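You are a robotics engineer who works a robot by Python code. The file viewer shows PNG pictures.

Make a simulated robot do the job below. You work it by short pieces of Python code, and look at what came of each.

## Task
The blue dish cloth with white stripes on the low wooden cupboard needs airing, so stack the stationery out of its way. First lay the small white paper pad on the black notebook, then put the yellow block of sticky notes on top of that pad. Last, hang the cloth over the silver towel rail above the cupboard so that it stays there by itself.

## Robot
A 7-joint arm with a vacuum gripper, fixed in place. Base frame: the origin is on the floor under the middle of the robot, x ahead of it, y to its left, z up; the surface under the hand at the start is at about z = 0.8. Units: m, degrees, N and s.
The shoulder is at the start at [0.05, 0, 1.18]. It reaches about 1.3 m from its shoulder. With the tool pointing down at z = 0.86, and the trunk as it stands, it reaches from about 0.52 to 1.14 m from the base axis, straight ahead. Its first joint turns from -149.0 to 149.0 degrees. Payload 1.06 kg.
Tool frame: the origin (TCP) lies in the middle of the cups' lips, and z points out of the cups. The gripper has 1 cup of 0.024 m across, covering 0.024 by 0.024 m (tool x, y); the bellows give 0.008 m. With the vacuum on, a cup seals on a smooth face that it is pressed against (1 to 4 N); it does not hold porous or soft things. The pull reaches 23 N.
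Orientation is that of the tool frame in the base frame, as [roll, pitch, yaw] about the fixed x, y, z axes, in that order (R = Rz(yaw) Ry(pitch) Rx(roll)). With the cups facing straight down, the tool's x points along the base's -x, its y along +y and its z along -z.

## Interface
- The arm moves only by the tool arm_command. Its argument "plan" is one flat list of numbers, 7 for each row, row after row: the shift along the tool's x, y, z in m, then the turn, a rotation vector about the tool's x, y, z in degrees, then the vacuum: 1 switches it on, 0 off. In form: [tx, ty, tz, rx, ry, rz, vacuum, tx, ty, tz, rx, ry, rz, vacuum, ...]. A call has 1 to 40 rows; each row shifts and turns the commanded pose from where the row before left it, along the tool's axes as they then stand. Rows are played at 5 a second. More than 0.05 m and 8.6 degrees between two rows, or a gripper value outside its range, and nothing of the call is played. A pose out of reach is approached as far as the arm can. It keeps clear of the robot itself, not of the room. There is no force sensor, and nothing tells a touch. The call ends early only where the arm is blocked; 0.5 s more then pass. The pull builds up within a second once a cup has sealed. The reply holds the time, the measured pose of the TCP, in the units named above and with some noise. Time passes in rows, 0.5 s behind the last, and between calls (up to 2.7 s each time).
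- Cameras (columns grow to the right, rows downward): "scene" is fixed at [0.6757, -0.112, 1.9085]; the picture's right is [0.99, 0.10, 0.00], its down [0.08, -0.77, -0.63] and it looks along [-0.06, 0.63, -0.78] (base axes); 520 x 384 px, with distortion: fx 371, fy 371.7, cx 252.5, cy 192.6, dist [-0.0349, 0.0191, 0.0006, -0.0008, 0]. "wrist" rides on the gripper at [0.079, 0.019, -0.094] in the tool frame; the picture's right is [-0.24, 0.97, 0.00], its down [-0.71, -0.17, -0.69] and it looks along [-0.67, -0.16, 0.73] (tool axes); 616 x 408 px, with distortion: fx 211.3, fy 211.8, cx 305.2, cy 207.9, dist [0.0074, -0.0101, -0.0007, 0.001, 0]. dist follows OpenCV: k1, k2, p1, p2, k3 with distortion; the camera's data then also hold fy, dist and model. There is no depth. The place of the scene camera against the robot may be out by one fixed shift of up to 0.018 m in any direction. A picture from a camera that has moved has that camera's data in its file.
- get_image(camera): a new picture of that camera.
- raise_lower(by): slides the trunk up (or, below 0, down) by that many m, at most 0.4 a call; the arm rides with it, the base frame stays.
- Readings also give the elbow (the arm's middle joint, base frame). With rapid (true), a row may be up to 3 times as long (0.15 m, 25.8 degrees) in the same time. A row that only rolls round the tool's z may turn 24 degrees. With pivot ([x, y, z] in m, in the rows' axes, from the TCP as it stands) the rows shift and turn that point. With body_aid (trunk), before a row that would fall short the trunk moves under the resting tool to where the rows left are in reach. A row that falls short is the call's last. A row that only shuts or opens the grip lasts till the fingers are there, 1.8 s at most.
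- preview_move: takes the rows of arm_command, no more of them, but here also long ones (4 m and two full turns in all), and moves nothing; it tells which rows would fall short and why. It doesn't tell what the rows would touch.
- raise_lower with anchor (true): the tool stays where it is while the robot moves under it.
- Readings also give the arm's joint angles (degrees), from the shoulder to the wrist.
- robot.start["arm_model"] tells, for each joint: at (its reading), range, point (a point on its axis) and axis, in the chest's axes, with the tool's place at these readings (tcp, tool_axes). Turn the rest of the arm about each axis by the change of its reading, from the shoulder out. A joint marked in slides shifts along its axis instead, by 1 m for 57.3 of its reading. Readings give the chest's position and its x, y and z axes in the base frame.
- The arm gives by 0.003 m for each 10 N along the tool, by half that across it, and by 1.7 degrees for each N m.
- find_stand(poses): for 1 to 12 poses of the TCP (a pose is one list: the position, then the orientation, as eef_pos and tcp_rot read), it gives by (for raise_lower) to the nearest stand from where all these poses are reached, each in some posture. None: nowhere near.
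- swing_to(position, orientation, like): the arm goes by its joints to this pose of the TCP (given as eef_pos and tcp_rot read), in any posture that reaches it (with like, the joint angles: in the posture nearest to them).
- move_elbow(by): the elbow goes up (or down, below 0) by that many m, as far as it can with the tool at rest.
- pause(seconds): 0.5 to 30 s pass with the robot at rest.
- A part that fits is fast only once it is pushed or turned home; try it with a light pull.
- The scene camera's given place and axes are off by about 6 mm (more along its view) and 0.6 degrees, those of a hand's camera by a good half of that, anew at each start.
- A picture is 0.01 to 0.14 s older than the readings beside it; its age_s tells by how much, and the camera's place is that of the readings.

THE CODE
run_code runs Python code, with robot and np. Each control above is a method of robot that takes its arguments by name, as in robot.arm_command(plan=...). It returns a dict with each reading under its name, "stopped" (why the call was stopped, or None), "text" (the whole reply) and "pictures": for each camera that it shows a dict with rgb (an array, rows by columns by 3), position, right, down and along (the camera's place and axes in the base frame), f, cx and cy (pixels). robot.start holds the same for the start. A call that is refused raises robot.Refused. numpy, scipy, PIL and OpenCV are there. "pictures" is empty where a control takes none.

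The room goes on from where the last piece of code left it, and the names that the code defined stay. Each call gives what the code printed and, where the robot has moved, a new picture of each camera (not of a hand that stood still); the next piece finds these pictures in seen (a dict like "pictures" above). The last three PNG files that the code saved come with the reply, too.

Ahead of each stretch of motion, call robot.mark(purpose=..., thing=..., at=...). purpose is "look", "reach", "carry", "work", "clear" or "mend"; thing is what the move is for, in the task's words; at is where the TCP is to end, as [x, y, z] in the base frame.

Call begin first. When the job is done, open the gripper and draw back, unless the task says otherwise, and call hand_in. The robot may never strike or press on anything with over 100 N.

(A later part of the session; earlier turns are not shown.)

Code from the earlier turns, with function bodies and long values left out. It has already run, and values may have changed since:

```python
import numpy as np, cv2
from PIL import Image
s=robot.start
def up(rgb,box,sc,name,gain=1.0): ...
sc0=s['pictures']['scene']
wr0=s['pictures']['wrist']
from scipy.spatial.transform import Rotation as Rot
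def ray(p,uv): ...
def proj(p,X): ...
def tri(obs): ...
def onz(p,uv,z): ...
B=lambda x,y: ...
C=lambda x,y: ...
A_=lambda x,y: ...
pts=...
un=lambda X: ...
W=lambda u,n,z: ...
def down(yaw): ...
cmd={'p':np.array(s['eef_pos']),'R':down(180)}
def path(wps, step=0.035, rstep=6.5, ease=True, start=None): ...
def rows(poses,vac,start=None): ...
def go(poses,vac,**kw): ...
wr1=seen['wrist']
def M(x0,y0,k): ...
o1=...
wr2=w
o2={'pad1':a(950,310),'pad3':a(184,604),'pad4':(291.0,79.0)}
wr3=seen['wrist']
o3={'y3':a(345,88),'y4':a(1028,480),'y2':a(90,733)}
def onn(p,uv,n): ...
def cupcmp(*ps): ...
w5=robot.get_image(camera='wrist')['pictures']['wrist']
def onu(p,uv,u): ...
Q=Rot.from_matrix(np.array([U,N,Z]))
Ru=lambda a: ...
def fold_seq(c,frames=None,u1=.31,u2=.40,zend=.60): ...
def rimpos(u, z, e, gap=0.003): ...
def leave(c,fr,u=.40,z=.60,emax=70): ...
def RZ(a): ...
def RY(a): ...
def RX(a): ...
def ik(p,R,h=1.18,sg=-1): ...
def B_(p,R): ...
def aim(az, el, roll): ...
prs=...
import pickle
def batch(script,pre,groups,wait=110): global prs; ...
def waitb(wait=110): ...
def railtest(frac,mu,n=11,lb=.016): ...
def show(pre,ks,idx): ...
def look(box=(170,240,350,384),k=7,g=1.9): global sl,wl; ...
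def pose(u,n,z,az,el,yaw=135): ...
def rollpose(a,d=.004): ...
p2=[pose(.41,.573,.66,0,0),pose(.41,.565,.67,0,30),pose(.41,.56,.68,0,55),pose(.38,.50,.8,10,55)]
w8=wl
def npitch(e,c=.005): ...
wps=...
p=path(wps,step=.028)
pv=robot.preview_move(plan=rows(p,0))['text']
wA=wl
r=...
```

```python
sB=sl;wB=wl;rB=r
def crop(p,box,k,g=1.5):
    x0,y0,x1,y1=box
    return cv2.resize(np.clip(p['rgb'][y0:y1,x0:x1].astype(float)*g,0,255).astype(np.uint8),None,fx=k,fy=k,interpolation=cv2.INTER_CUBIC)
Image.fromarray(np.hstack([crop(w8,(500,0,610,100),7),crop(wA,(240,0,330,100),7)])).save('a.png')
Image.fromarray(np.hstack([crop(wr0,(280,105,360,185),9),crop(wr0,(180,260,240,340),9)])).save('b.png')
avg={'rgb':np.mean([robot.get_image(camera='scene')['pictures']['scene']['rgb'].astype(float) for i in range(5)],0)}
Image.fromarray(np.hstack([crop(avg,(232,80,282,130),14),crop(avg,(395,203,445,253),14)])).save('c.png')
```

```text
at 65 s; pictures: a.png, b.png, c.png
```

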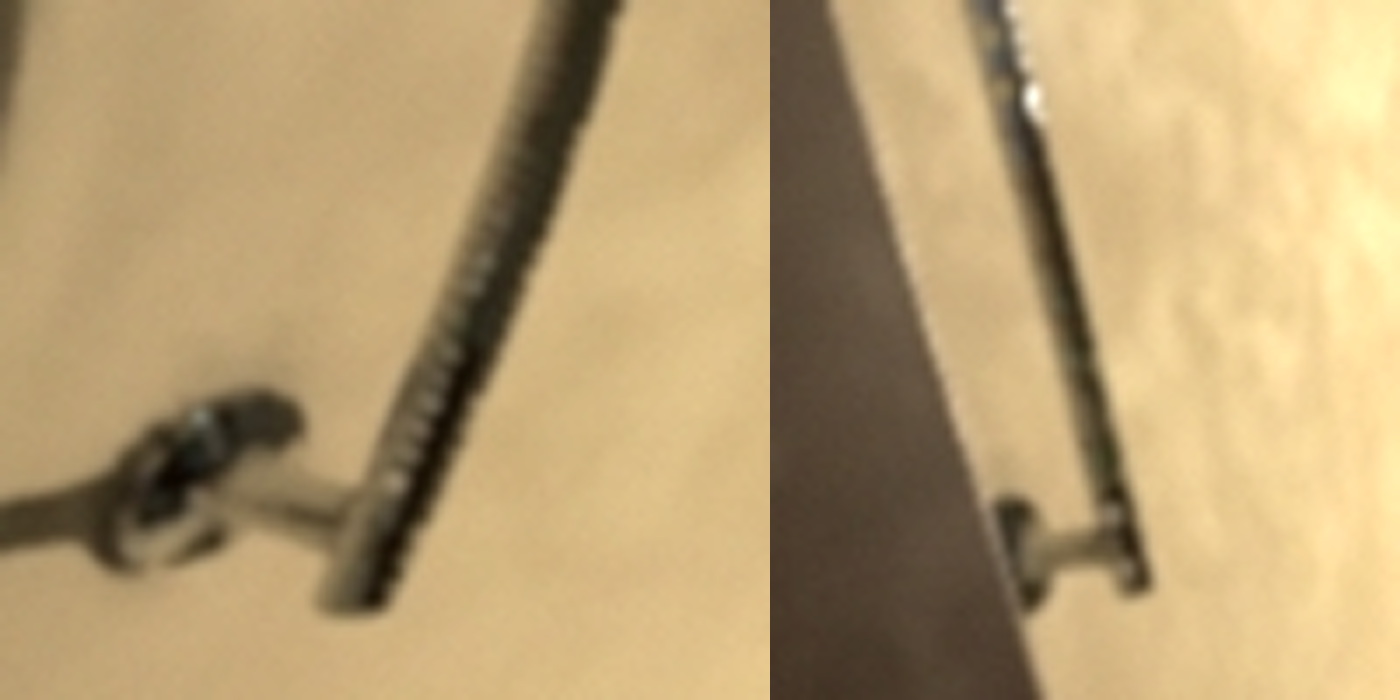

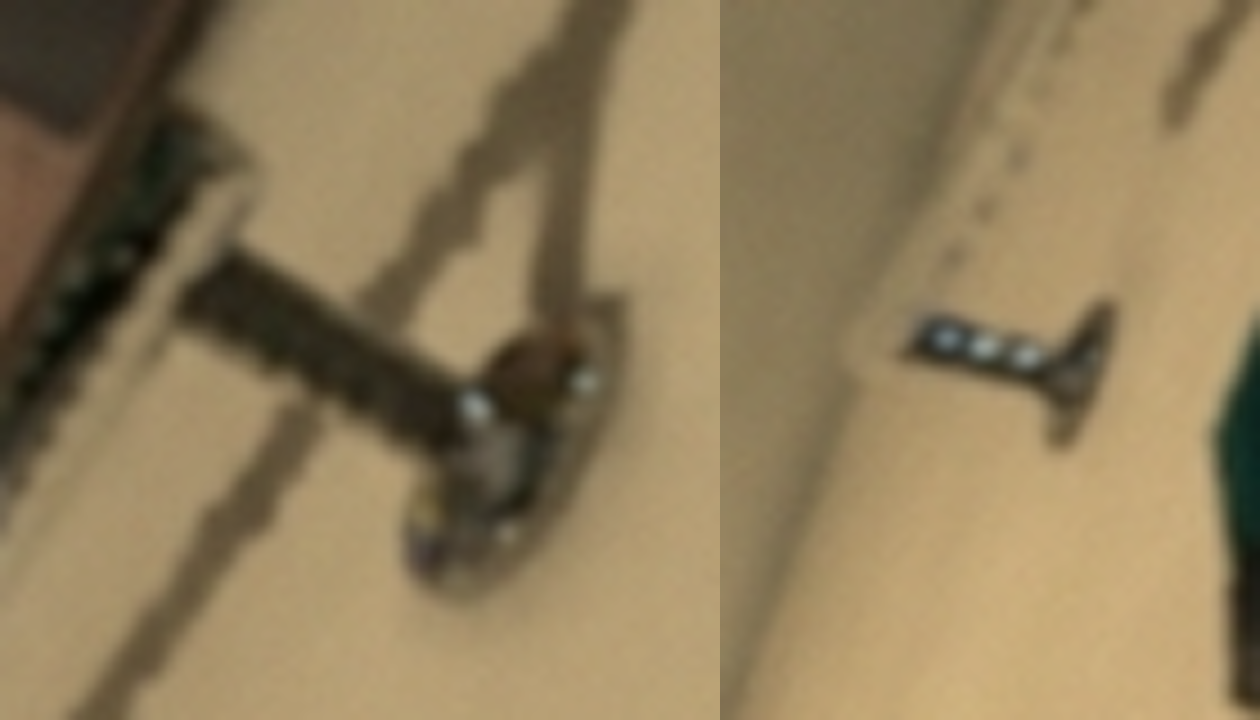

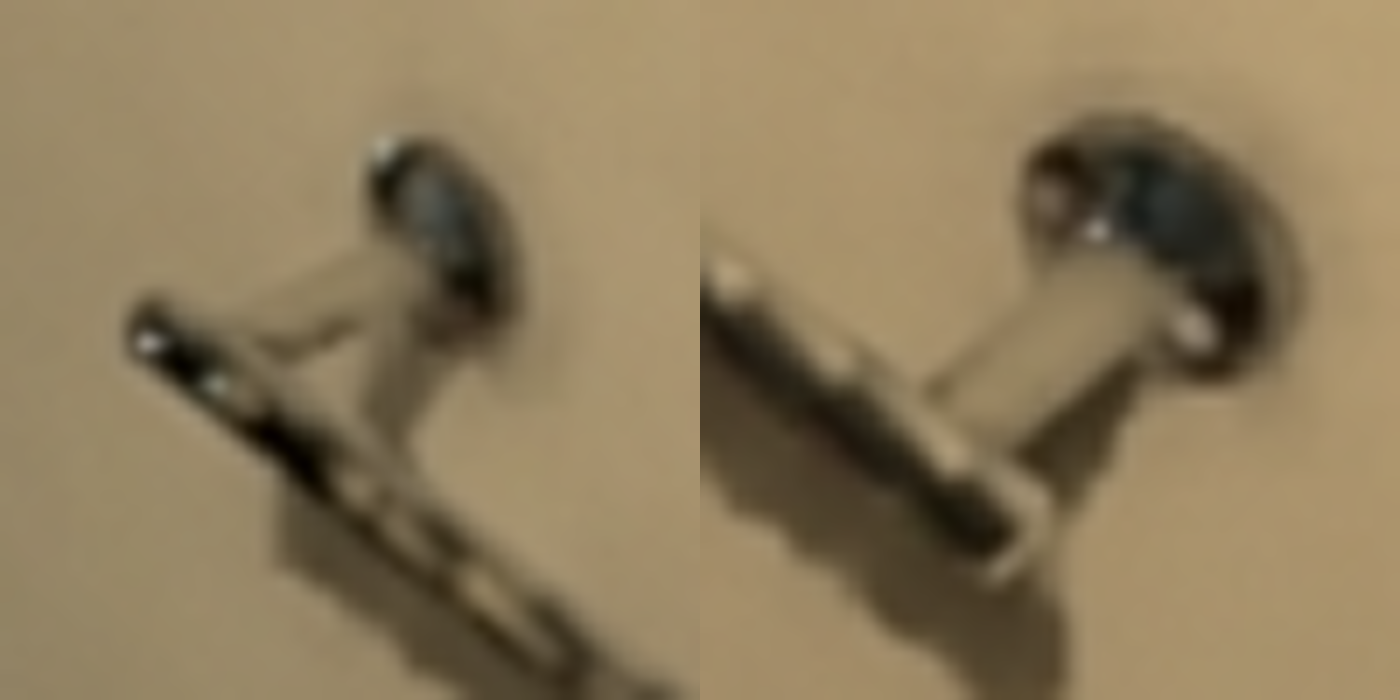

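```python
from scipy.optimize import least_squares
a8=M(500,0,7);aA=M(240,0,7);bL=M(280,105,9);bR=M(180,260,9);cL=M(232,80,14);cR=M(395,203,14)
obs=[]
for k in ('pad1','pad2','pad3','pad4','y1','y2','y3','y4','nb1','nb2','lab1','lab2','lab3','lab4','cl1','cl2','cl3','d1','d2','d3'):
    obs+=[(k,sc0,pts[k][0],1),(k,wr0,pts[k][1],0)]
for k in o1: obs.append((k,wr1,o1[k],0))
for k in o2: obs.append((k,wr2,o2[k],0))
for k in o3: obs.append((k,wr3,o3[k],0))
c_=M(400,0,4);obs+=[('lab3',wr2,c_(738,134),0),('lab2',wr2,c_(628,497),0),('nb2',wr2,c_(188,1112),0)]
a_=M(340,0,5);obs+=[('hR',w5,a_(985,255),0),('hR',sc0,A_(636,1025),1),('hR',wr0,C(88,351),0),('hL',w5,a_(1315,652),0),('hL',sc0,A_(586,953),1),('hL',wr0,C(95,236),0)]
obs+=[('rR',w8,a8(355,603),0),('rR',wA,aA(1135-770,587),0),('rR',sc0,cR(1020-700,530),1),('rR',wr0,bR(872-720,350),0),
('pR',w8,a8(195,480),0),('pR',wA,aA(1020-770,553),0),('pR',sc0,cR(1160-700,250),1),('pR',wr0,bR(1082-720,372),0),
('rL',sc0,cL(155,325),1),('rL',wr0,bL(203,138),0),('pL',sc0,cL(445,240),1),('pL',wr0,bL(518,448),0)]
names=sorted({o[0] for o in obs});X0=np.array([tri([(o[1],o[2]) for o in obs if o[0]==k])[0] for k in names])
def adj(p,d):
    R=np.array([p['right'],p['down'],p['along']]).T;q=dict(p);q['position']=np.array(p['position'])+R@d[:3]
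    R=R@Rot.from_rotvec(d[3:]).as_matrix();q['right'],q['down'],q['along']=R.T;return q
def res(x):
    ds,dw=x[:6],x[6:12];X=x[12:].reshape(-1,3);o_=[]
    for k,p_,uv,sc_ in obs: o_+=list((proj(adj(p_,ds if sc_ else dw),X[names.index(k)])[0]-uv)/(.6 if sc_ else 1.0))
    o_+=list(ds[:3]/.010)+list(ds[3:]/.008)+list(dw[:3]/.003)+list(dw[3:]/.005)
    o_+=list((proj(adj(sc0,ds),s['eef_pos'])[0]-M(205,0,14)(447,692))/.7)
    g=lambda k:X[names.index(k)]
    o_+=[(np.mean([g(k)[2] for k in ('pad1','pad2','pad3','pad4')])-.8072)/.001,(np.mean([g(k)[2] for k in ('y1','y2','y3','y4')])-.8117)/.001,(g('cl1')[2]-.801)/.0015,(g('cl2')[2]-.801)/.0015]
    o_+=[(g('rL')[2]-g('rR')[2])/.001,(g('pL')[2]-g('rL')[2])/.001,(g('pR')[2]-g('rR')[2])/.001]
    o_+=list((proj(adj(wr0,dw),s['eef_pos'])[0]-(302.7,203.5))/np.array([.7,2]))
    return np.array(o_)
sol=least_squares(res,np.r_[np.zeros(12),X0.ravel()],loss='soft_l1',x_scale=.01)
print(sol.x[:12].round(4),np.sqrt(np.mean(sol.fun**2)))
XB=dict(zip(names,sol.x[12:].reshape(-1,3)));ds,dw=sol.x[:6],sol.x[6:12]
for k in ('rL','rR','pL','pR','hL','hR','nb1','nb2'): print(k,un(XB[k]))
scC=adj(sc0,ds)
print([un(onz(scC,uv,.8)) for uv in (A_(640,947),A_(797,1150))],un(onz(adj(w5,dw),a_(1245,1012),.8)))
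```

```text
[-0.0052 -0.0066 -0.0094 -0.      0.0013 -0.0073  0.0006 -0.0028 -0.0077
 -0.0057  0.0038 -0.0009] 0.5404589819414423
rL [-0.1522  0.9311  1.2442]
rR [0.4528 0.9344 1.2443]
pL [-0.1369  0.9977  1.2441]
pR [0.4356 0.9977 1.2439]
hL [0.1045 0.5296 0.7537]
hR [0.1961 0.5295 0.7521]
nb1 [-0.1371  0.9742  0.8109]
nb2 [0.0182 0.9766 0.8104]
[array([0.1519, 0.5708, 0.8   ]), array([0.3985, 0.5735, 0.8   ])] [0.1213 0.5683 0.8   ]
at 65 s; pictures: none, as the robot has not moved
```

```python
b=M(220,40,5);tip=np.array(rB['eef_pos']);RB=Rot.from_euler('xyz',rB['tcp_rot'],degrees=True)
print('tip px',(proj(scC,tip)[0]-[220,40])*5)
for d in (.03,.055,.095,.128,.193): print(d,((proj(scC,tip-RB.apply([0,0,d]))[0]-[220,40])*5).round(), ((proj(scC,tip+RB.apply([0,.02,-d]))[0]-[220,40])*5).round())
for nm,uv in [('lowest',(628,757)),('rightwing',(820,590)),('rightloop',(800,650)),('left',(378,550)),('left2',(465,560))]:
    print(nm,[ (un(onn(scC,b(*uv),n)).round(3).tolist(),round(float(np.linalg.norm(onn(scC,b(*uv),n)-tip)),3)) for n in (.80,.83,.86,.89)])
Image.fromarray(crop(avg,(285,95,395,205),11,1.7)).save('a.png')
wB2=robot.get_image(camera='wrist')['pictures']['wrist']
Image.fromarray(np.vstack([crop(wA,(0,150,440,408),2.6,2.2),crop(wB2,(0,150,440,408),2.6,2.0)])).save('b.png')
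```

```text
tip px [626.74325433 349.88923316]
0.03 [593. 431.] [579. 431.]
0.055 [566. 497.] [552. 499.]
0.095 [524. 599.] [509. 604.]
0.128 [491. 680.] [474. 687.]
0.193 [427. 833.] [410. 844.]
lowest [([0.327, 0.8, 1.394], 0.146), ([0.311, 0.83, 1.355], 0.166), ([0.294, 0.86, 1.317], 0.198), ([0.277, 0.89, 1.278], 0.237)]
rightwing [([0.373, 0.8, 1.518], 0.13), ([0.36, 0.83, 1.488], 0.11), ([0.346, 0.86, 1.458], 0.107), ([0.333, 0.89, 1.429], 0.121)]
rightloop [([0.374, 0.8, 1.492], 0.132), ([0.361, 0.83, 1.46], 0.12), ([0.347, 0.86, 1.429], 0.125), ([0.334, 0.89, 1.397], 0.145)]
left [([0.192, 0.8, 1.397], 0.137), ([0.166, 0.83, 1.358], 0.176), ([0.139, 0.86, 1.319], 0.222), ([0.112, 0.89, 1.281], 0.272)]
left2 [([0.237, 0.8, 1.425], 0.099), ([0.213, 0.83, 1.389], 0.129), ([0.19, 0.86, 1.352], 0.17), ([0.166, 0.89, 1.316], 0.217)]
at 65 s; pictures: a.png, b.png
```

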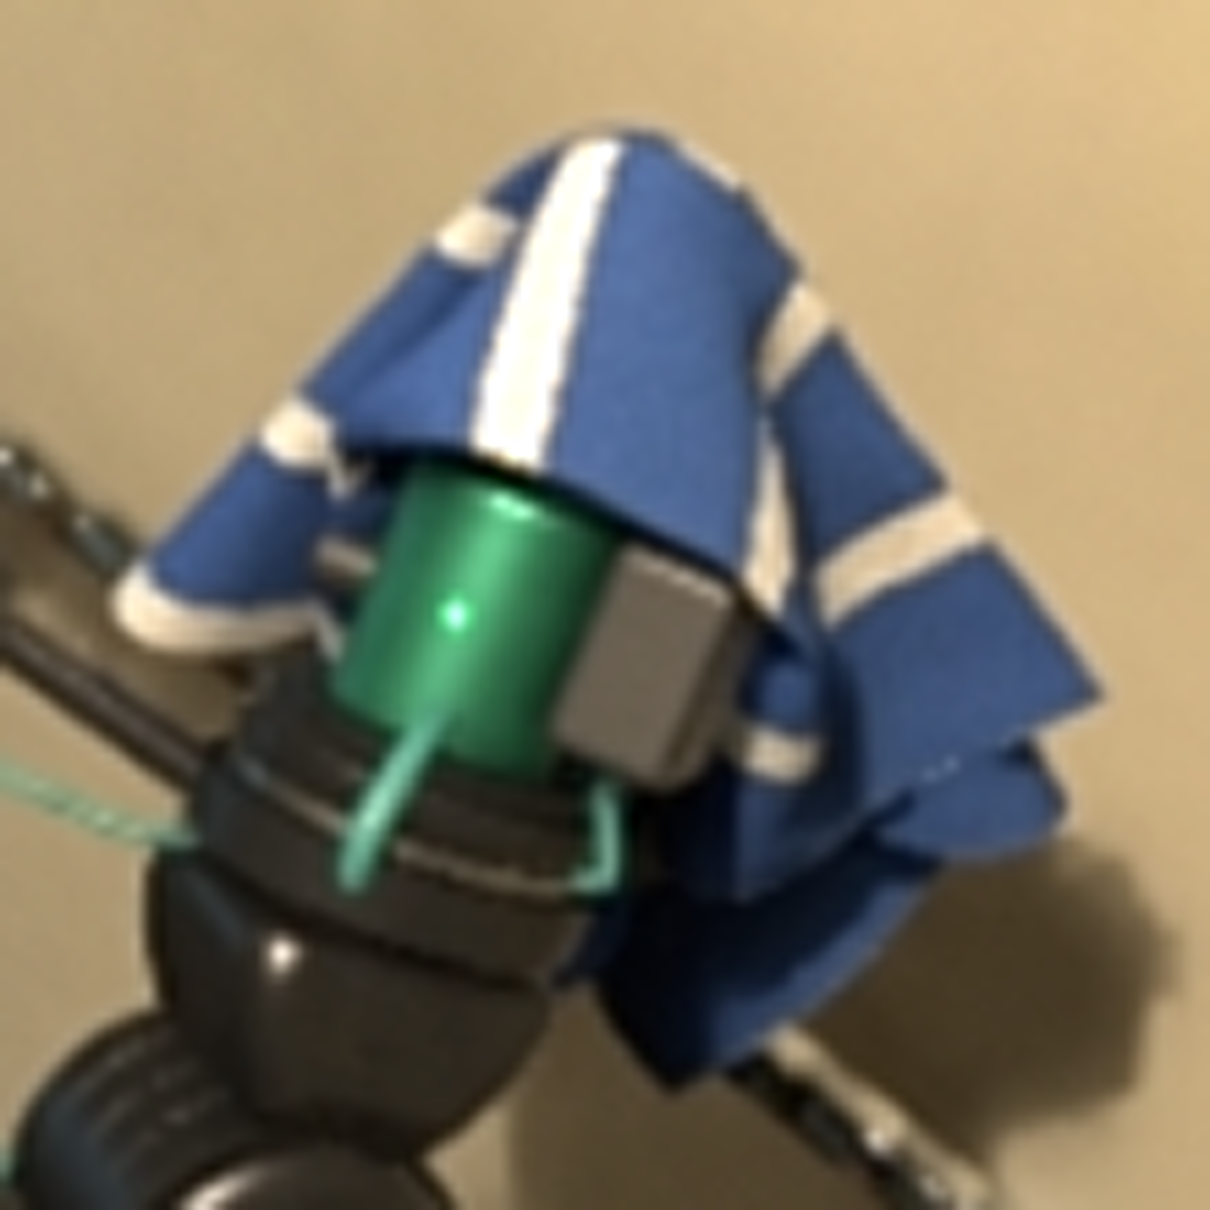

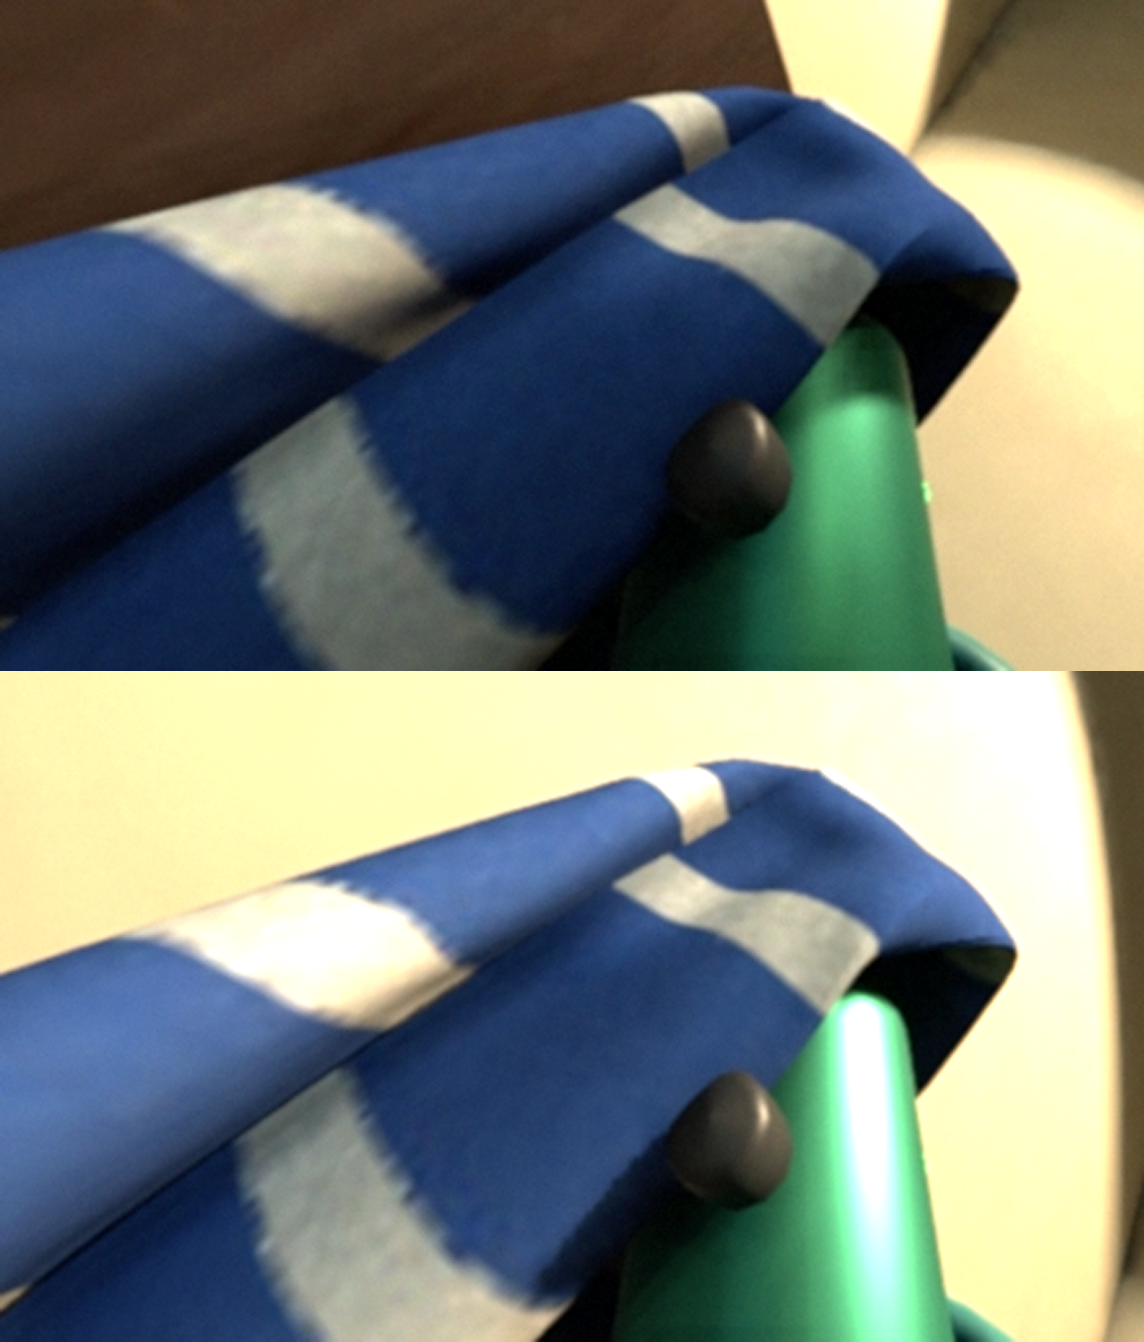

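```python
src6='''
from myfold import *
def ori(be,la): return Ru(be)*RZ(la)*Rot.from_rotvec([0,np.radians(15),0])*aim(0,0,135)
def plan(r0,RN,RZ_,nw,u=.25):
    """list of (stage,pos,beta,lambda,time)"""
    L=[];be=50;e=np.radians(be);nt=nw-.022;h=.054/np.cos(e)+(nt-RN)*np.tan(e)
    L.append((0,[u,nt-.04,RZ_+.31],54,11,.8));L.append((0,[u,nt,RZ_+.29],be,11,.6))
    L.append((1,[u,nt,RZ_+h],be,11,1.2))
    ph0=np.degrees(np.arcsin(min(1,.054/r0)))-(90-be)
    for i,ph in enumerate(np.linspace(ph0,90,8)):
        a=np.radians(ph);f=i/7;L.append((2,[u,RN-r0*np.sin(a),RZ_+r0*np.cos(a)],be+(85-be)*f,11+11*f,.6 if i==0 else .2))
    for ph in (105,120,135,148):
        a=np.radians(ph);L.append((3,[u,RN-r0*np.sin(a),RZ_+r0*np.cos(a)],85-(ph-90)*.3,22,.2))
    p=np.array(L[-1][1])
    L.append((4,p+[0,.005,-.07],60,18,.8));L.append((4,p+[0,-.005,-.13],45,15,.7));L.append((5,p+[0,-.11,-.15],35,12,.8))
    return L
if __name__=='__main__':
    for r0 in map(float,sys.argv[1].split(',')):
      for k in map(int,sys.argv[2:]):
        par,c,_=pickle.load(open(f'st{k}.pkl','rb'));fr=[];RN=.935
        c.move([.25,.90,1.56],ori(56,10),.6,False);c.move([.25,.90,1.56],ori(56,10),.3,False)
        i0=np.argmin(np.linalg.norm(c.x-c.p,axis=1));info=(c.uv[i0].round(3),round(c.p[2]-c.x[:,2].mean(),3),round(c.p[2]-c.x[:,2].min(),3))
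        L=plan(r0,RN,1.236,1.0);fs=[]
        for i,(st,p,be,la,T) in enumerate(L):
            c.move(p,ori(be,la),T,False)
            if i+1==len(L): c.move(p,ori(be,la),.5,False)
            if st in (1,2,3,5) and (i+1==len(L) or L[i+1][0]!=st): fr.append(c.draw(S=240,c=(.25,.9,1.2)));fs.append(round(float((c.x[:,1]>RN).mean()),2) if c.x[:,2].mean()>1 else None)
        pickle.dump((par,c,fr),open(f'hg{int(r0*1000)}_{k}.pkl','wb'))
        print(r0,k,par['n'],par['mu'],par['mut'],info,fs,c.x.mean(0).round(3),flush=True)
'''
open('myhang3.py','w').write(src6)
ks=(101,102,111,104,105,106,200,202)
batch('myhang3.py',['0.09'],[ks[:4],ks[4:]]);show('hg90_',ks,[1,2,3])
```

```text
0.09 101 11 0.6 0.7 (array([0.  , 0.12]), np.float64(0.13), np.float64(0.283)) [0.86, None, None, None] [0.228 0.923 0.82 ]
0.09 102 15 0.4 0.4 (array([0.   , 0.107]), np.float64(0.124), np.float64(0.276)) [0.99, 0.73, None, None] [0.245 0.945 0.813]
0.09 111 9 0.6 0.4 (array([0.   , 0.113]), np.float64(0.121), np.float64(0.274)) [0.94, None, None, None] [0.283 0.951 0.821]
0.09 104 13 0.6 0.7 (array([0.025, 0.15 ]), np.float64(0.285), np.float64(0.454)) [None, None, None, None] [0.221 0.833 0.811]
 0.09 105 13 0.4 0.7 (array([0.   , 0.075]), np.float64(0.114), np.float64(0.265)) [0.92, 0.54, 0.43, None] [0.273 0.784 0.811]
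0.09 106 11 0.6 0.4 (array([0.  , 0.09]), np.float64(0.112), np.float64(0.259)) [0.84, 0.51, 0.51, 0.51] [0.252 0.933 1.204]
0.09 200 15 0.6 0.4 (array([0.   , 0.064]), np.float64(0.102), np.float64(0.245)) [0.92, 0.59, 0.58, 0.59] [0.249 0.936 1.187]
0.09 202 15 0.4 0.4 (array([0.   , 0.064]), np.float64(0.106), np.float64(0.244)) [0.93, 0.48, 0.45, 0.44] [0.246 0.935 1.182]
 [0, 0]
at 65 s; pictures: d.png, e.png, f.png
```

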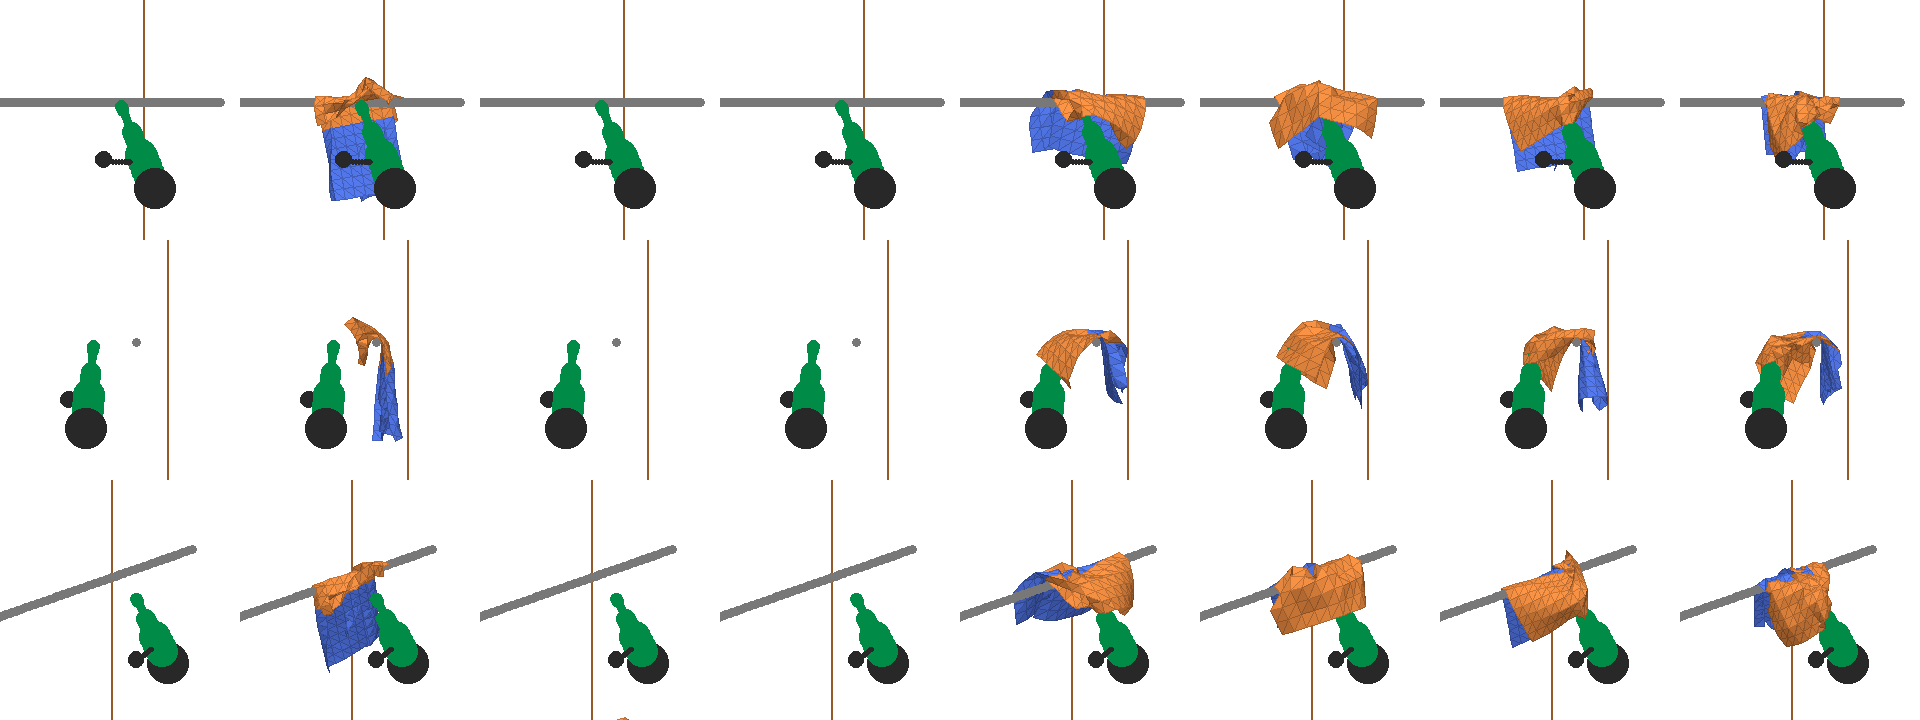

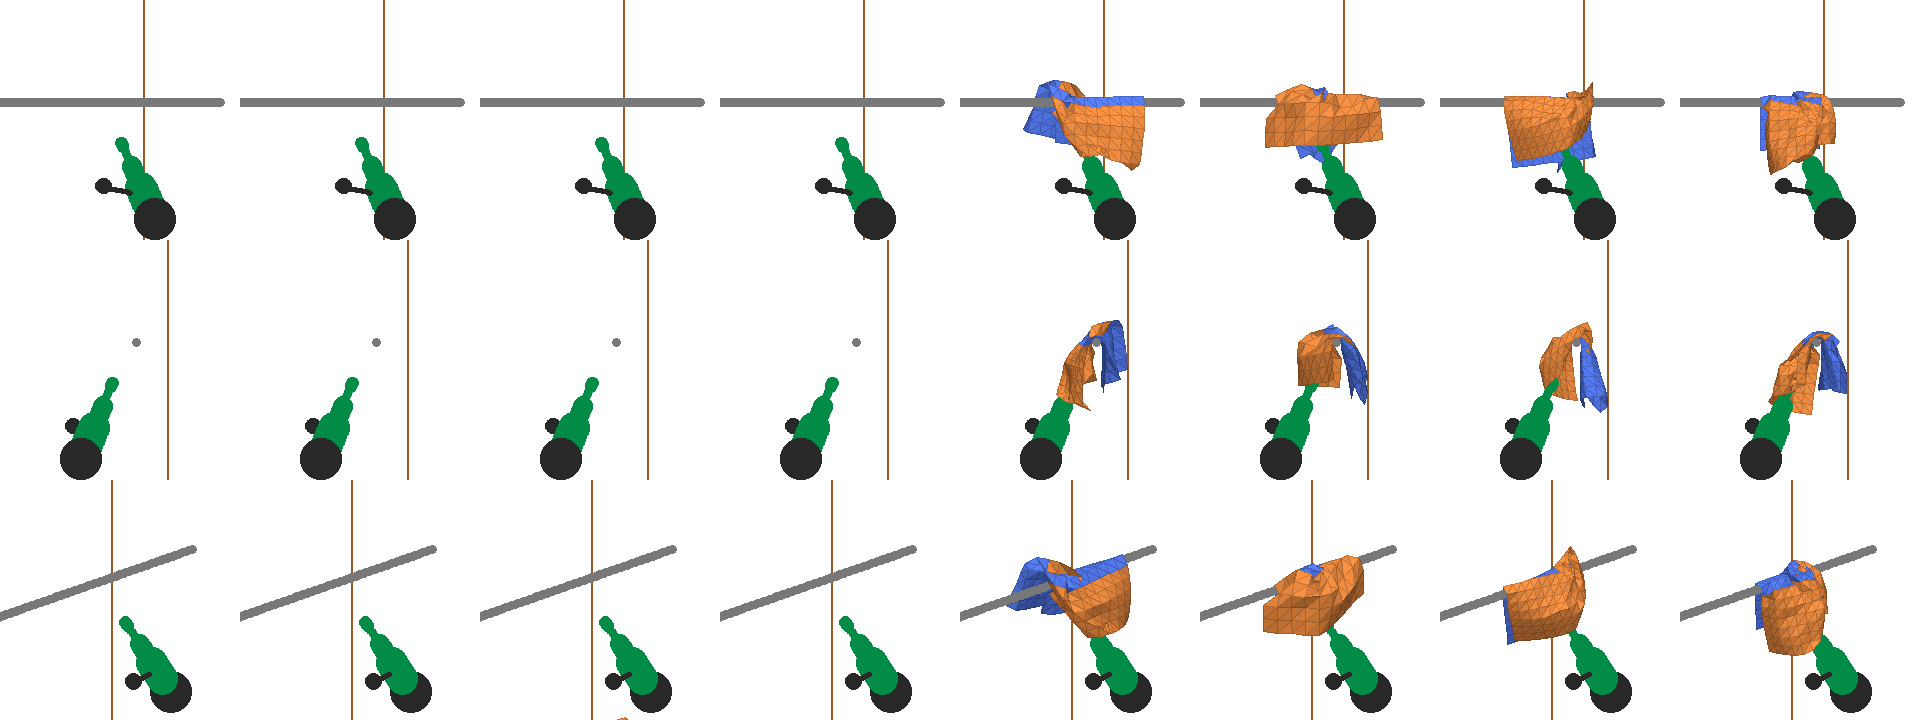

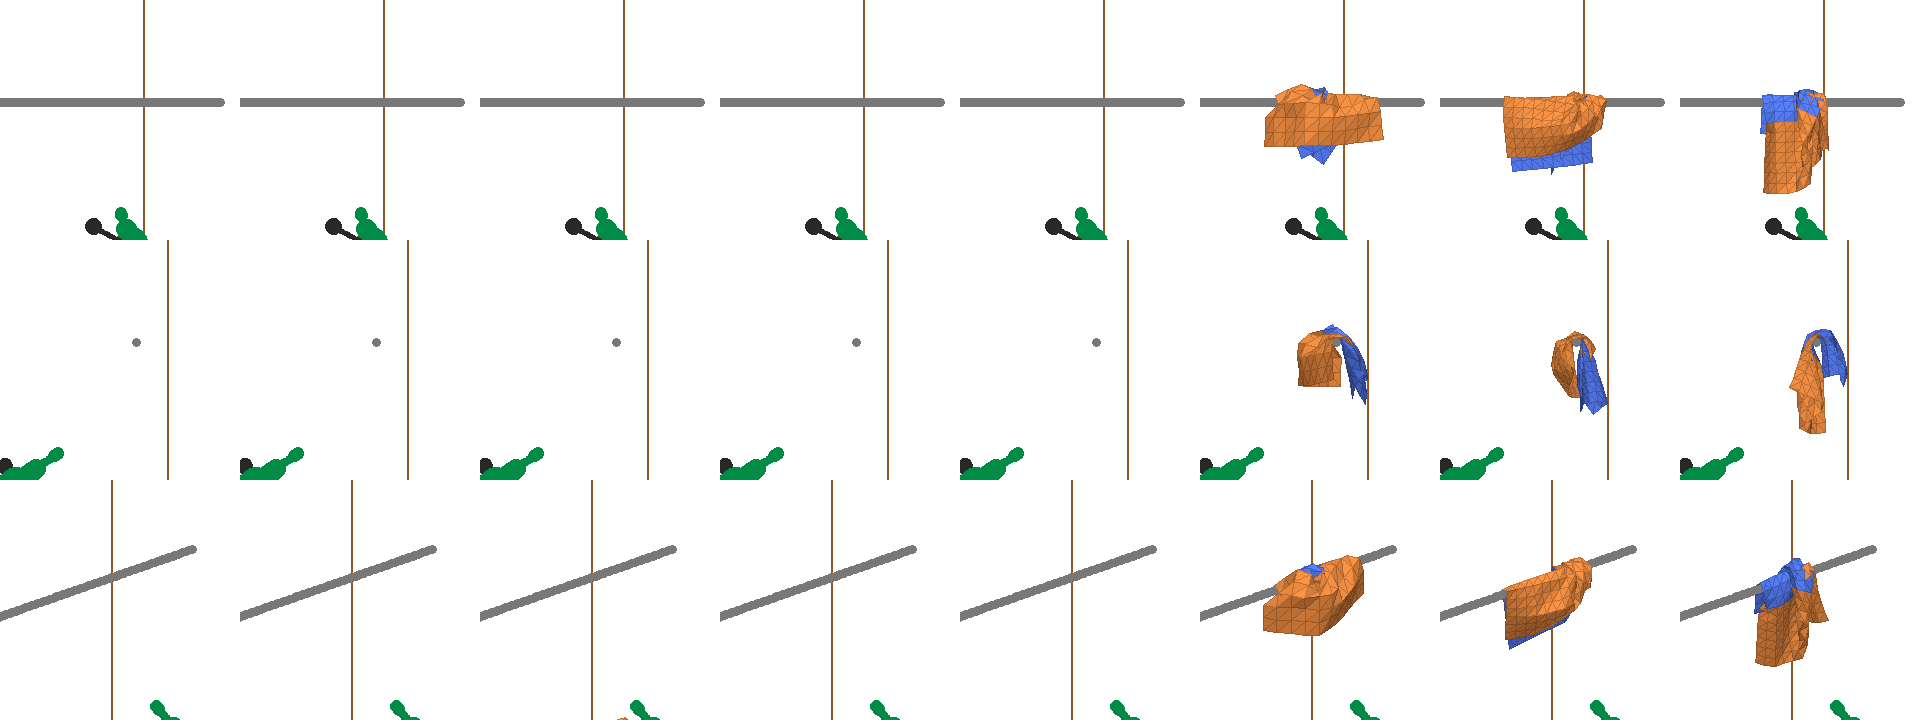

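```python
ks=(300,301,302,303,304,305,306,307)
batch('myfold2.py',[0,.10],[ks[:4],ks[4:]],wait=118)
```

```text
300 {'n': 15, 'lb': 0.016, 'mu': 0.6, 'mut': 0.4, 'seed': 300, 'damp': 1.0} 0.107 [0.243 0.966 1.462] 1.317
301 {'n': 11, 'lb': 0.016, 'mu': 0.6, 'mut': 0.7, 'seed': 301, 'damp': 1.0} 0.09 [0.252 0.964 1.451] 1.305
302 {'n': 15, 'lb': 0.012, 'mu': 0.4, 'mut': 0.4, 'seed': 302, 'damp': 1.0} 0.107 [0.245 0.973 1.371] 1.219
303 {'n': 15, 'lb': 0.012, 'mu': 0.4, 'mut': 0.4, 'seed': 303, 'damp': 1.0} 0.107 [0.25  0.97  1.456] 1.31
 304 {'n': 13, 'lb': 0.02, 'mu': 0.6, 'mut': 0.7, 'seed': 304, 'damp': 3.0} 0.1 [0.255 0.968 1.458] 1.312
305 {'n': 13, 'lb': 0.02, 'mu': 0.4, 'mut': 0.7, 'seed': 305, 'damp': 1.0} 0.1 [0.25  0.968 1.454] 1.303
306 {'n': 11, 'lb': 0.016, 'mu': 0.6, 'mut': 0.4, 'seed': 306, 'damp': 3.0} 0.09 [0.252 0.961 1.455] 1.308
307 {'n': 15, 'lb': 0.016, 'mu': 0.6, 'mut': 0.7, 'seed': 307, 'damp': 3.0} 0.107 [0.249 0.966 1.456] 1.318
 [0, 0]
at 65 s; pictures: none, as the robot has not moved
```

```python
waitb(40)
good=[]
for k in (105,106,200,201,202,211,204,205,206,214)+ks:
    par,c,_=pickle.load(open(f'st{k}.pkl','rb'))
    d=np.linalg.norm(c.x-c.p,axis=1);i0=np.argsort(d)[:3];uv=c.uv[i0].mean(0)
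    print(k,uv.round(3),round(c.p[2]-c.x[:,2].mean(),3),round(c.p[2]-c.x[:,2].min(),3))
    if .05<=uv[1]<=.095 and c.x[:,2].mean()>1.3: good.append(k)
print(good)
batch('myhang3.py',['0.075,0.09'],[good[::2],good[1::2]],wait=70)
```

```text
300 {'n': 15, 'lb': 0.016, 'mu': 0.6, 'mut': 0.4, 'seed': 300, 'damp': 1.0} 0.107 [0.243 0.966 1.462] 1.317
301 {'n': 11, 'lb': 0.016, 'mu': 0.6, 'mut': 0.7, 'seed': 301, 'damp': 1.0} 0.09 [0.252 0.964 1.451] 1.305
302 {'n': 15, 'lb': 0.012, 'mu': 0.4, 'mut': 0.4, 'seed': 302, 'damp': 1.0} 0.107 [0.245 0.973 1.371] 1.219
303 {'n': 15, 'lb': 0.012, 'mu': 0.4, 'mut': 0.4, 'seed': 303, 'damp': 1.0} 0.107 [0.25  0.97  1.456] 1.31
 304 {'n': 13, 'lb': 0.02, 'mu': 0.6, 'mut': 0.7, 'seed': 304, 'damp': 3.0} 0.1 [0.255 0.968 1.458] 1.312
305 {'n': 13, 'lb': 0.02, 'mu': 0.4, 'mut': 0.7, 'seed': 305, 'damp': 1.0} 0.1 [0.25  0.968 1.454] 1.303
306 {'n': 11, 'lb': 0.016, 'mu': 0.6, 'mut': 0.4, 'seed': 306, 'damp': 3.0} 0.09 [0.252 0.961 1.455] 1.308
307 {'n': 15, 'lb': 0.016, 'mu': 0.6, 'mut': 0.7, 'seed': 307, 'damp': 3.0} 0.107 [0.249 0.966 1.456] 1.318
 [0, 0]
105 [-0.008  0.083] 0.114 0.267
106 [0.   0.09] 0.109 0.257
200 [0.014 0.064] 0.101 0.244
201 [-0.03  0.1 ] 0.076 0.227
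202 [-0.007  0.057] 0.106 0.246
211 [-0.013  0.062] 0.099 0.237
204 [0.042 0.075] 0.088 0.23
205 [0.017 0.075] 0.092 0.229
206 [0.01 0.08] 0.093 0.231
214 [0.025 0.087] 0.092 0.225
300 [0.014 0.086] 0.098 0.243
301 [-0.01  0.08] 0.109 0.255
302 [0.021 0.121] 0.189 0.341
303 [-0.014  0.086] 0.104 0.25
304 [0.017 0.092] 0.102 0.248
305 [0.    0.083] 0.106 0.257
306 [0.02 0.1 ] 0.105 0.252
307 [0.007 0.05 ] 0.104 0.242
[105, 106, 200, 202, 211, 204, 205, 206, 214, 300, 301, 303, 304, 305, 307]
0.075 105 13 0.4 0.7 (array([0.   , 0.075]), np.float64(0.114), np.float64(0.265)) [0.92, 0.55, 0.5, None] [0.248 0.79  0.907]
0.075 200 15 0.6 0.4 (array([0.   , 0.064]), np.float64(0.102), np.float64(0.245)) [0.92, 0.5, 0.48, 0.44] [0.253 0.935 1.184]
0.075 211 9 0.6 0.4 (array([0.   , 0.038]), np.float64(0.1), np.float64(0.237)) [0.8, 0.41, 0.35, None] [0.246 0.806 0.826]
 0.075 106 11 0.6 0.4 (array([0.  , 0.09]), np.float64(0.112), np.float64(0.259)) [0.84, 0.51, 0.55, 0.55] [0.257 0.935 1.206]
0.075 202 15 0.4 0.4 (array([0.   , 0.064]), np.float64(0.106), np.float64(0.244)) [0.93, 0.53, 0.54, 0.52] [0.241 0.935 1.191]
0.075 204 13 0.6 0.7 (array([0.   , 0.025]), np.float64(0.088), np.float64(0.232)) [0.99, 0.44, 0.33, None] [0.253 0.782 0.933]
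 [None, None]
at 65 s; pictures: none, as the robot has not moved
```

```python
waitb(115)
```

```text
0.075 105 13 0.4 0.7 (array([0.   , 0.075]), np.float64(0.114), np.float64(0.265)) [0.92, 0.55, 0.5, None] [0.248 0.79  0.907]
0.075 200 15 0.6 0.4 (array([0.   , 0.064]), np.float64(0.102), np.float64(0.245)) [0.92, 0.5, 0.48, 0.44] [0.253 0.935 1.184]
0.075 211 9 0.6 0.4 (array([0.   , 0.038]), np.float64(0.1), np.float64(0.237)) [0.8, 0.41, 0.35, None] [0.246 0.806 0.826]
0.075 205 13 0.4 0.7 (array([0.025, 0.05 ]), np.float64(0.098), np.float64(0.246)) [0.86, 0.62, 0.62, 0.65] [0.26  0.936 1.191]
0.075 214 9 0.6 0.4 (array([0.   , 0.038]), np.float64(0.096), np.float64(0.237)) [0.88, 0.52, 0.46, 0.43] [0.243 0.929 1.2  ]
0.075 301 11 0.6 0.7 (array([0.  , 0.06]), np.float64(0.109), np.float64(0.254)) [0.79, 0.59, 0.6, 0.52] [0.264 0.935 1.182]
0.075 304 13 0.6 0.7 (array([0.   , 0.075]), np.float64(0.101), np.float64(0.25)) [0.88, 0.56, 0.54, 0.52] [0.238 0.933 1.189]
0.075 307 15 0.6 0.7 (array([0.   , 0.043]), np.float64(0.104), np.float64(0.243)) [0.92, 0.5, 0.47, 0.48] [0.254 0.934 1.184]
0.09 105 13 0.4 0.7 (array([0.   , 0.075]), np.float64(0.114), np.float64(0.265)) [0.92, 0.54, 0.43, None] [0.273 0.784 0.811]
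0.09 200 15 0.6 0.4 (array([0.   , 0.064]), np.float64(0.102), np.float64(0.245)) [0.92, 0.59, 0.58, 0.59] [0.249 0.936 1.187]
 0.075 106 11 0.6 0.4 (array([0.  , 0.09]), np.float64(0.112), np.float64(0.259)) [0.84, 0.51, 0.55, 0.55] [0.257 0.935 1.206]
0.075 202 15 0.4 0.4 (array([0.   , 0.064]), np.float64(0.106), np.float64(0.244)) [0.93, 0.53, 0.54, 0.52] [0.241 0.935 1.191]
0.075 204 13 0.6 0.7 (array([0.   , 0.025]), np.float64(0.088), np.float64(0.232)) [0.99, 0.44, 0.33, None] [0.253 0.782 0.933]
0.075 206 11 0.6 0.4 (array([0.03, 0.15]), np.float64(0.093), np.float64(0.232)) [0.93, 0.59, 0.59, 0.6] [0.241 0.936 1.194]
0.075 300 15 0.6 0.4 (array([0.   , 0.043]), np.float64(0.098), np.float64(0.245)) [0.9, 0.58, 0.52, 0.53] [0.245 0.935 1.188]
0.075 303 15 0.4 0.4 (array([0.   , 0.064]), np.float64(0.104), np.float64(0.247)) [0.98, 0.58, 0.42, 0.4] [0.263 0.933 1.184]
0.075 305 13 0.4 0.7 (array([0.   , 0.125]), np.float64(0.106), np.float64(0.257)) [0.93, 0.53, 0.53, None] [0.203 0.93  0.821]
0.09 106 11 0.6 0.4 (array([0.  , 0.09]), np.float64(0.112), np.float64(0.259)) [0.84, 0.51, 0.51, 0.51] [0.252 0.933 1.204]
0.09 202 15 0.4 0.4 (array([0.   , 0.064]), np.float64(0.106), np.float64(0.244)) [0.93, 0.48, 0.45, 0.44] [0.246 0.935 1.182]
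 [None, None]
at 65 s; pictures: none, as the robot has not moved
```

```python
for p_ in prs: p_.kill()
RN,RZr=.931,1.243
def ori(be,la): return Ru(be)*RZ(la)*Rot.from_rotvec([0,np.radians(15),0])*aim(0,0,135)
def ps(u,n,z,be,la): return (W(u,n,z),Q.inv()*ori(be,la))
print('turn from now',np.degrees((cmd['R'].inv()*ps(0,0,0,56,10)[1]).magnitude()))
def arc(ph,r0,be,la,u=.25): return ps(u,RN-r0*np.sin(np.radians(ph)),RZr+r0*np.cos(np.radians(ph)),be,la)
for x in [ps(.25,.974,1.53,52,11),ps(.25,.974,1.387,50,11),arc(8,.075,52,12),arc(45,.075,68,17),arc(90,.075,85,22),arc(148,.075,68,22),ps(.25,.895,1.11,60,18),ps(.25,.885,1.05,45,15)]: print(un(x[0]),ik(*x))
p=path([ps(.252,.905,1.545,54,11),ps(.25,.968,1.545,52,11),ps(.25,.975,1.52,51,11)],step=.02)
cmd0=(p[-1][0],p[-1][1])
p+=[p[-1]]+path([ps(.25,.975,1.43,50,11)],step=.015,start=cmd0)
pv=robot.preview_move(plan=rows(p,0))['text'];print(len(p),pv)
if 'would fall short' not in pv:
    r=go(p,0)
    look((260,40,460,260),6,1.6);print(un(np.array(r['eef_pos'])),un(cmd['p']))
```

```text
turn from now 0.4233416618113833
[0.25  0.974 1.53 ] [-27.99 103.14   0.88 150.48 -46.82 -39.51]
[0.25  0.974 1.387] [-27.89  94.14   0.86 152.62 -53.15 -43.7 ]
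[0.25   0.9206 1.3173] [-26.67  89.19   0.81 153.56 -60.31 -45.57]
[0.25  0.878 1.296] [-25.69  86.15   0.82 156.36 -79.55 -50.96]
[0.25  0.856 1.243] [-25.38  82.32   0.86 157.31 -99.94 -57.92]
[0.25   0.8913 1.1794] [-25.01  78.78   0.86 151.9  -88.44 -53.1 ]
[0.25  0.895 1.11 ] [-25.34  74.32   0.85 153.02 -83.78 -52.78]
[0.25  0.885 1.05 ] [-24.77  71.11   0.81 149.85 -72.51 -48.91]
20 every row is in reach
t 69.5 stopped None pos [0.8659, 0.513, 1.4284] err [-0.0003  0.0003 -0.0016] rot err 0.15 q [-28.0, 96.9, 10.6, 11.2, 151.9, -50.7, -42.4]
[0.2495 0.975  1.4284] [0.25  0.975 1.43 ]
at 70 s; pictures: scene, wrist, b.png
```

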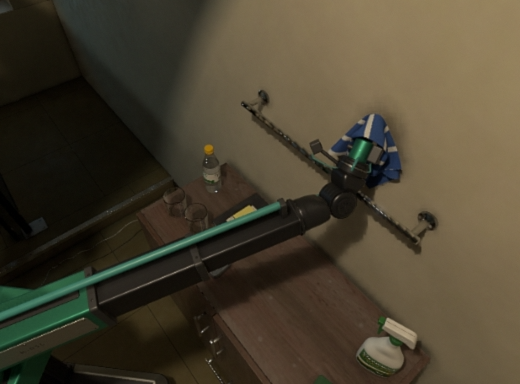

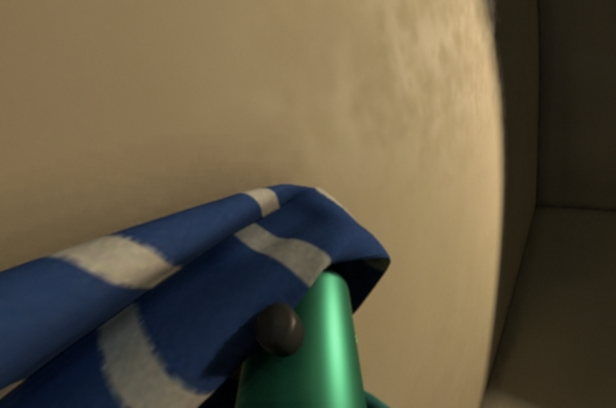

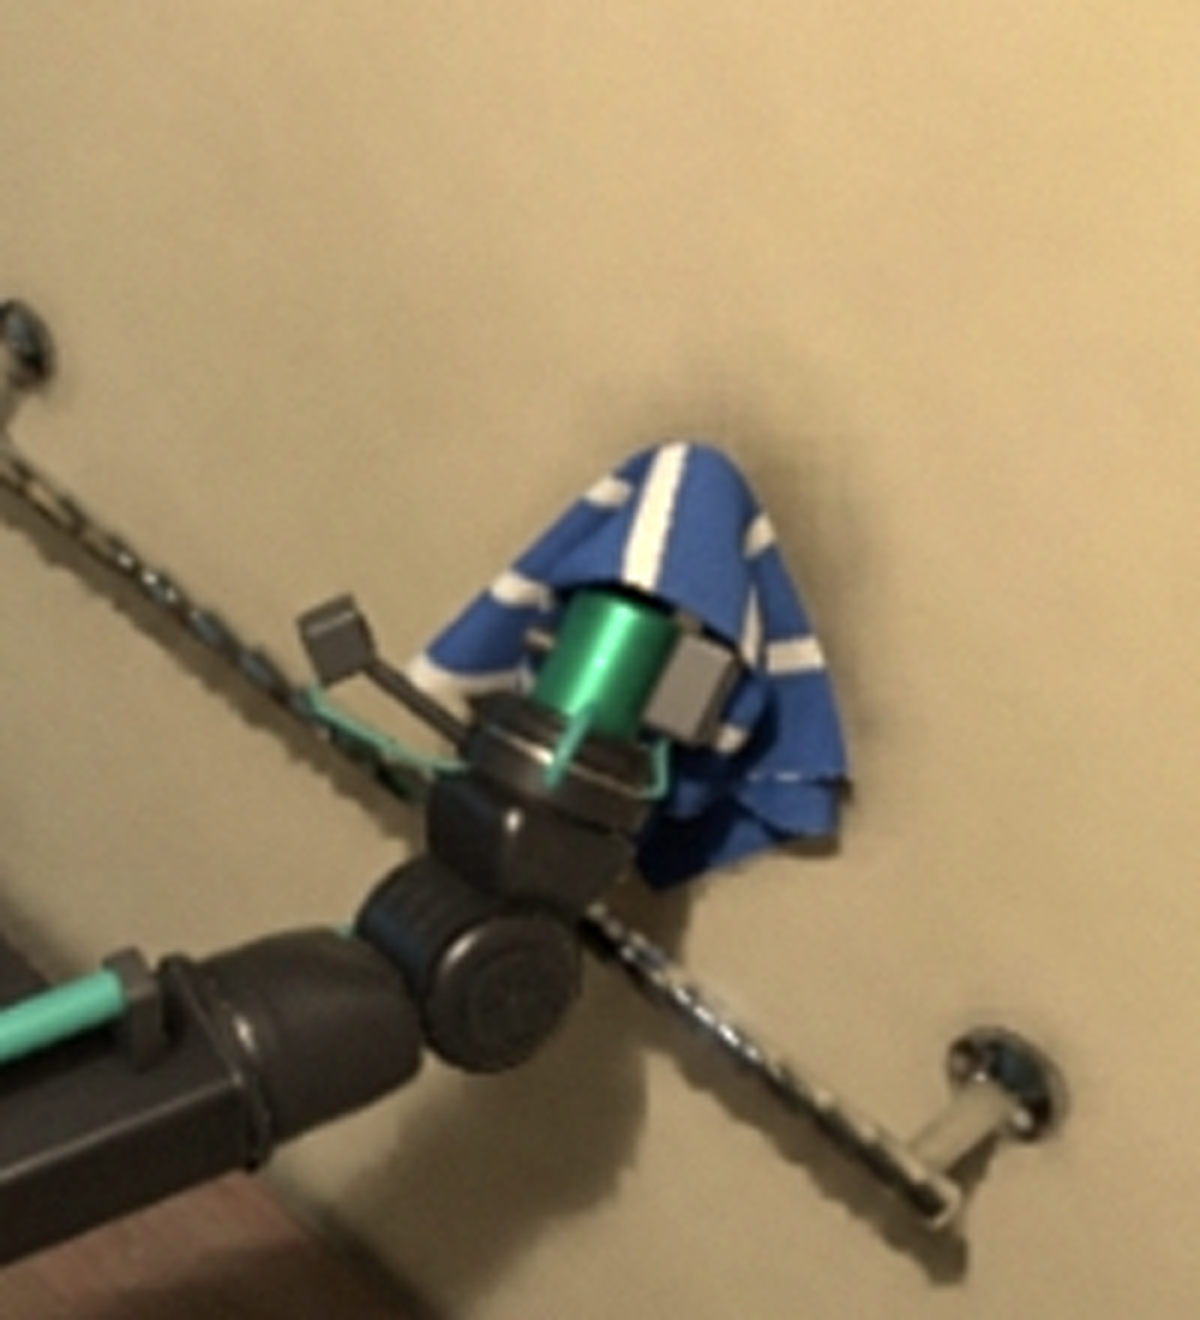

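```python
b=M(260,40,6);tip=np.array(r['eef_pos'])
for nm,uv in [('lowest',(655,888)),('rightwing',(850,775)),('rightloop',(835,835)),('left',(410,675))]:
    print(nm,[ (un(onn(scC,b(*uv),n)).round(3).tolist(),round(float(np.linalg.norm(onn(scC,b(*uv),n)-tip)),3)) for n in (.95,.975,.998)])
p=path([ps(.25,.974,1.392,50,11),ps(.25,.955,1.362,50,11),ps(.25,.932,1.335,51,11.5)],step=.013)
r=go(p,0)
look((260,60,460,280),6,1.6);print(un(np.array(r['eef_pos'])),un(cmd['p']))
```

```text
lowest [([0.299, 0.95, 1.265], 0.172), ([0.288, 0.975, 1.236], 0.196), ([0.277, 0.998, 1.209], 0.222)]
rightwing [([0.35, 0.95, 1.372], 0.118), ([0.341, 0.975, 1.348], 0.122), ([0.332, 0.998, 1.325], 0.134)]
rightloop [([0.354, 0.95, 1.345], 0.136), ([0.345, 0.975, 1.32], 0.145), ([0.336, 0.998, 1.296], 0.16)]
left [([0.166, 0.95, 1.277], 0.175), ([0.149, 0.975, 1.248], 0.207), ([0.133, 0.998, 1.222], 0.239)]
t 72.3 stopped None pos [0.8346, 0.4826, 1.3331] err [-0.0012  0.0004 -0.0019] rot err 0.26 q [-26.9, 90.4, 9.3, 10.0, 153.1, -57.8, -44.8]
[0.2489 0.9314 1.3331] [0.25  0.932 1.335]
at 72 s; pictures: scene, wrist, b.png
```

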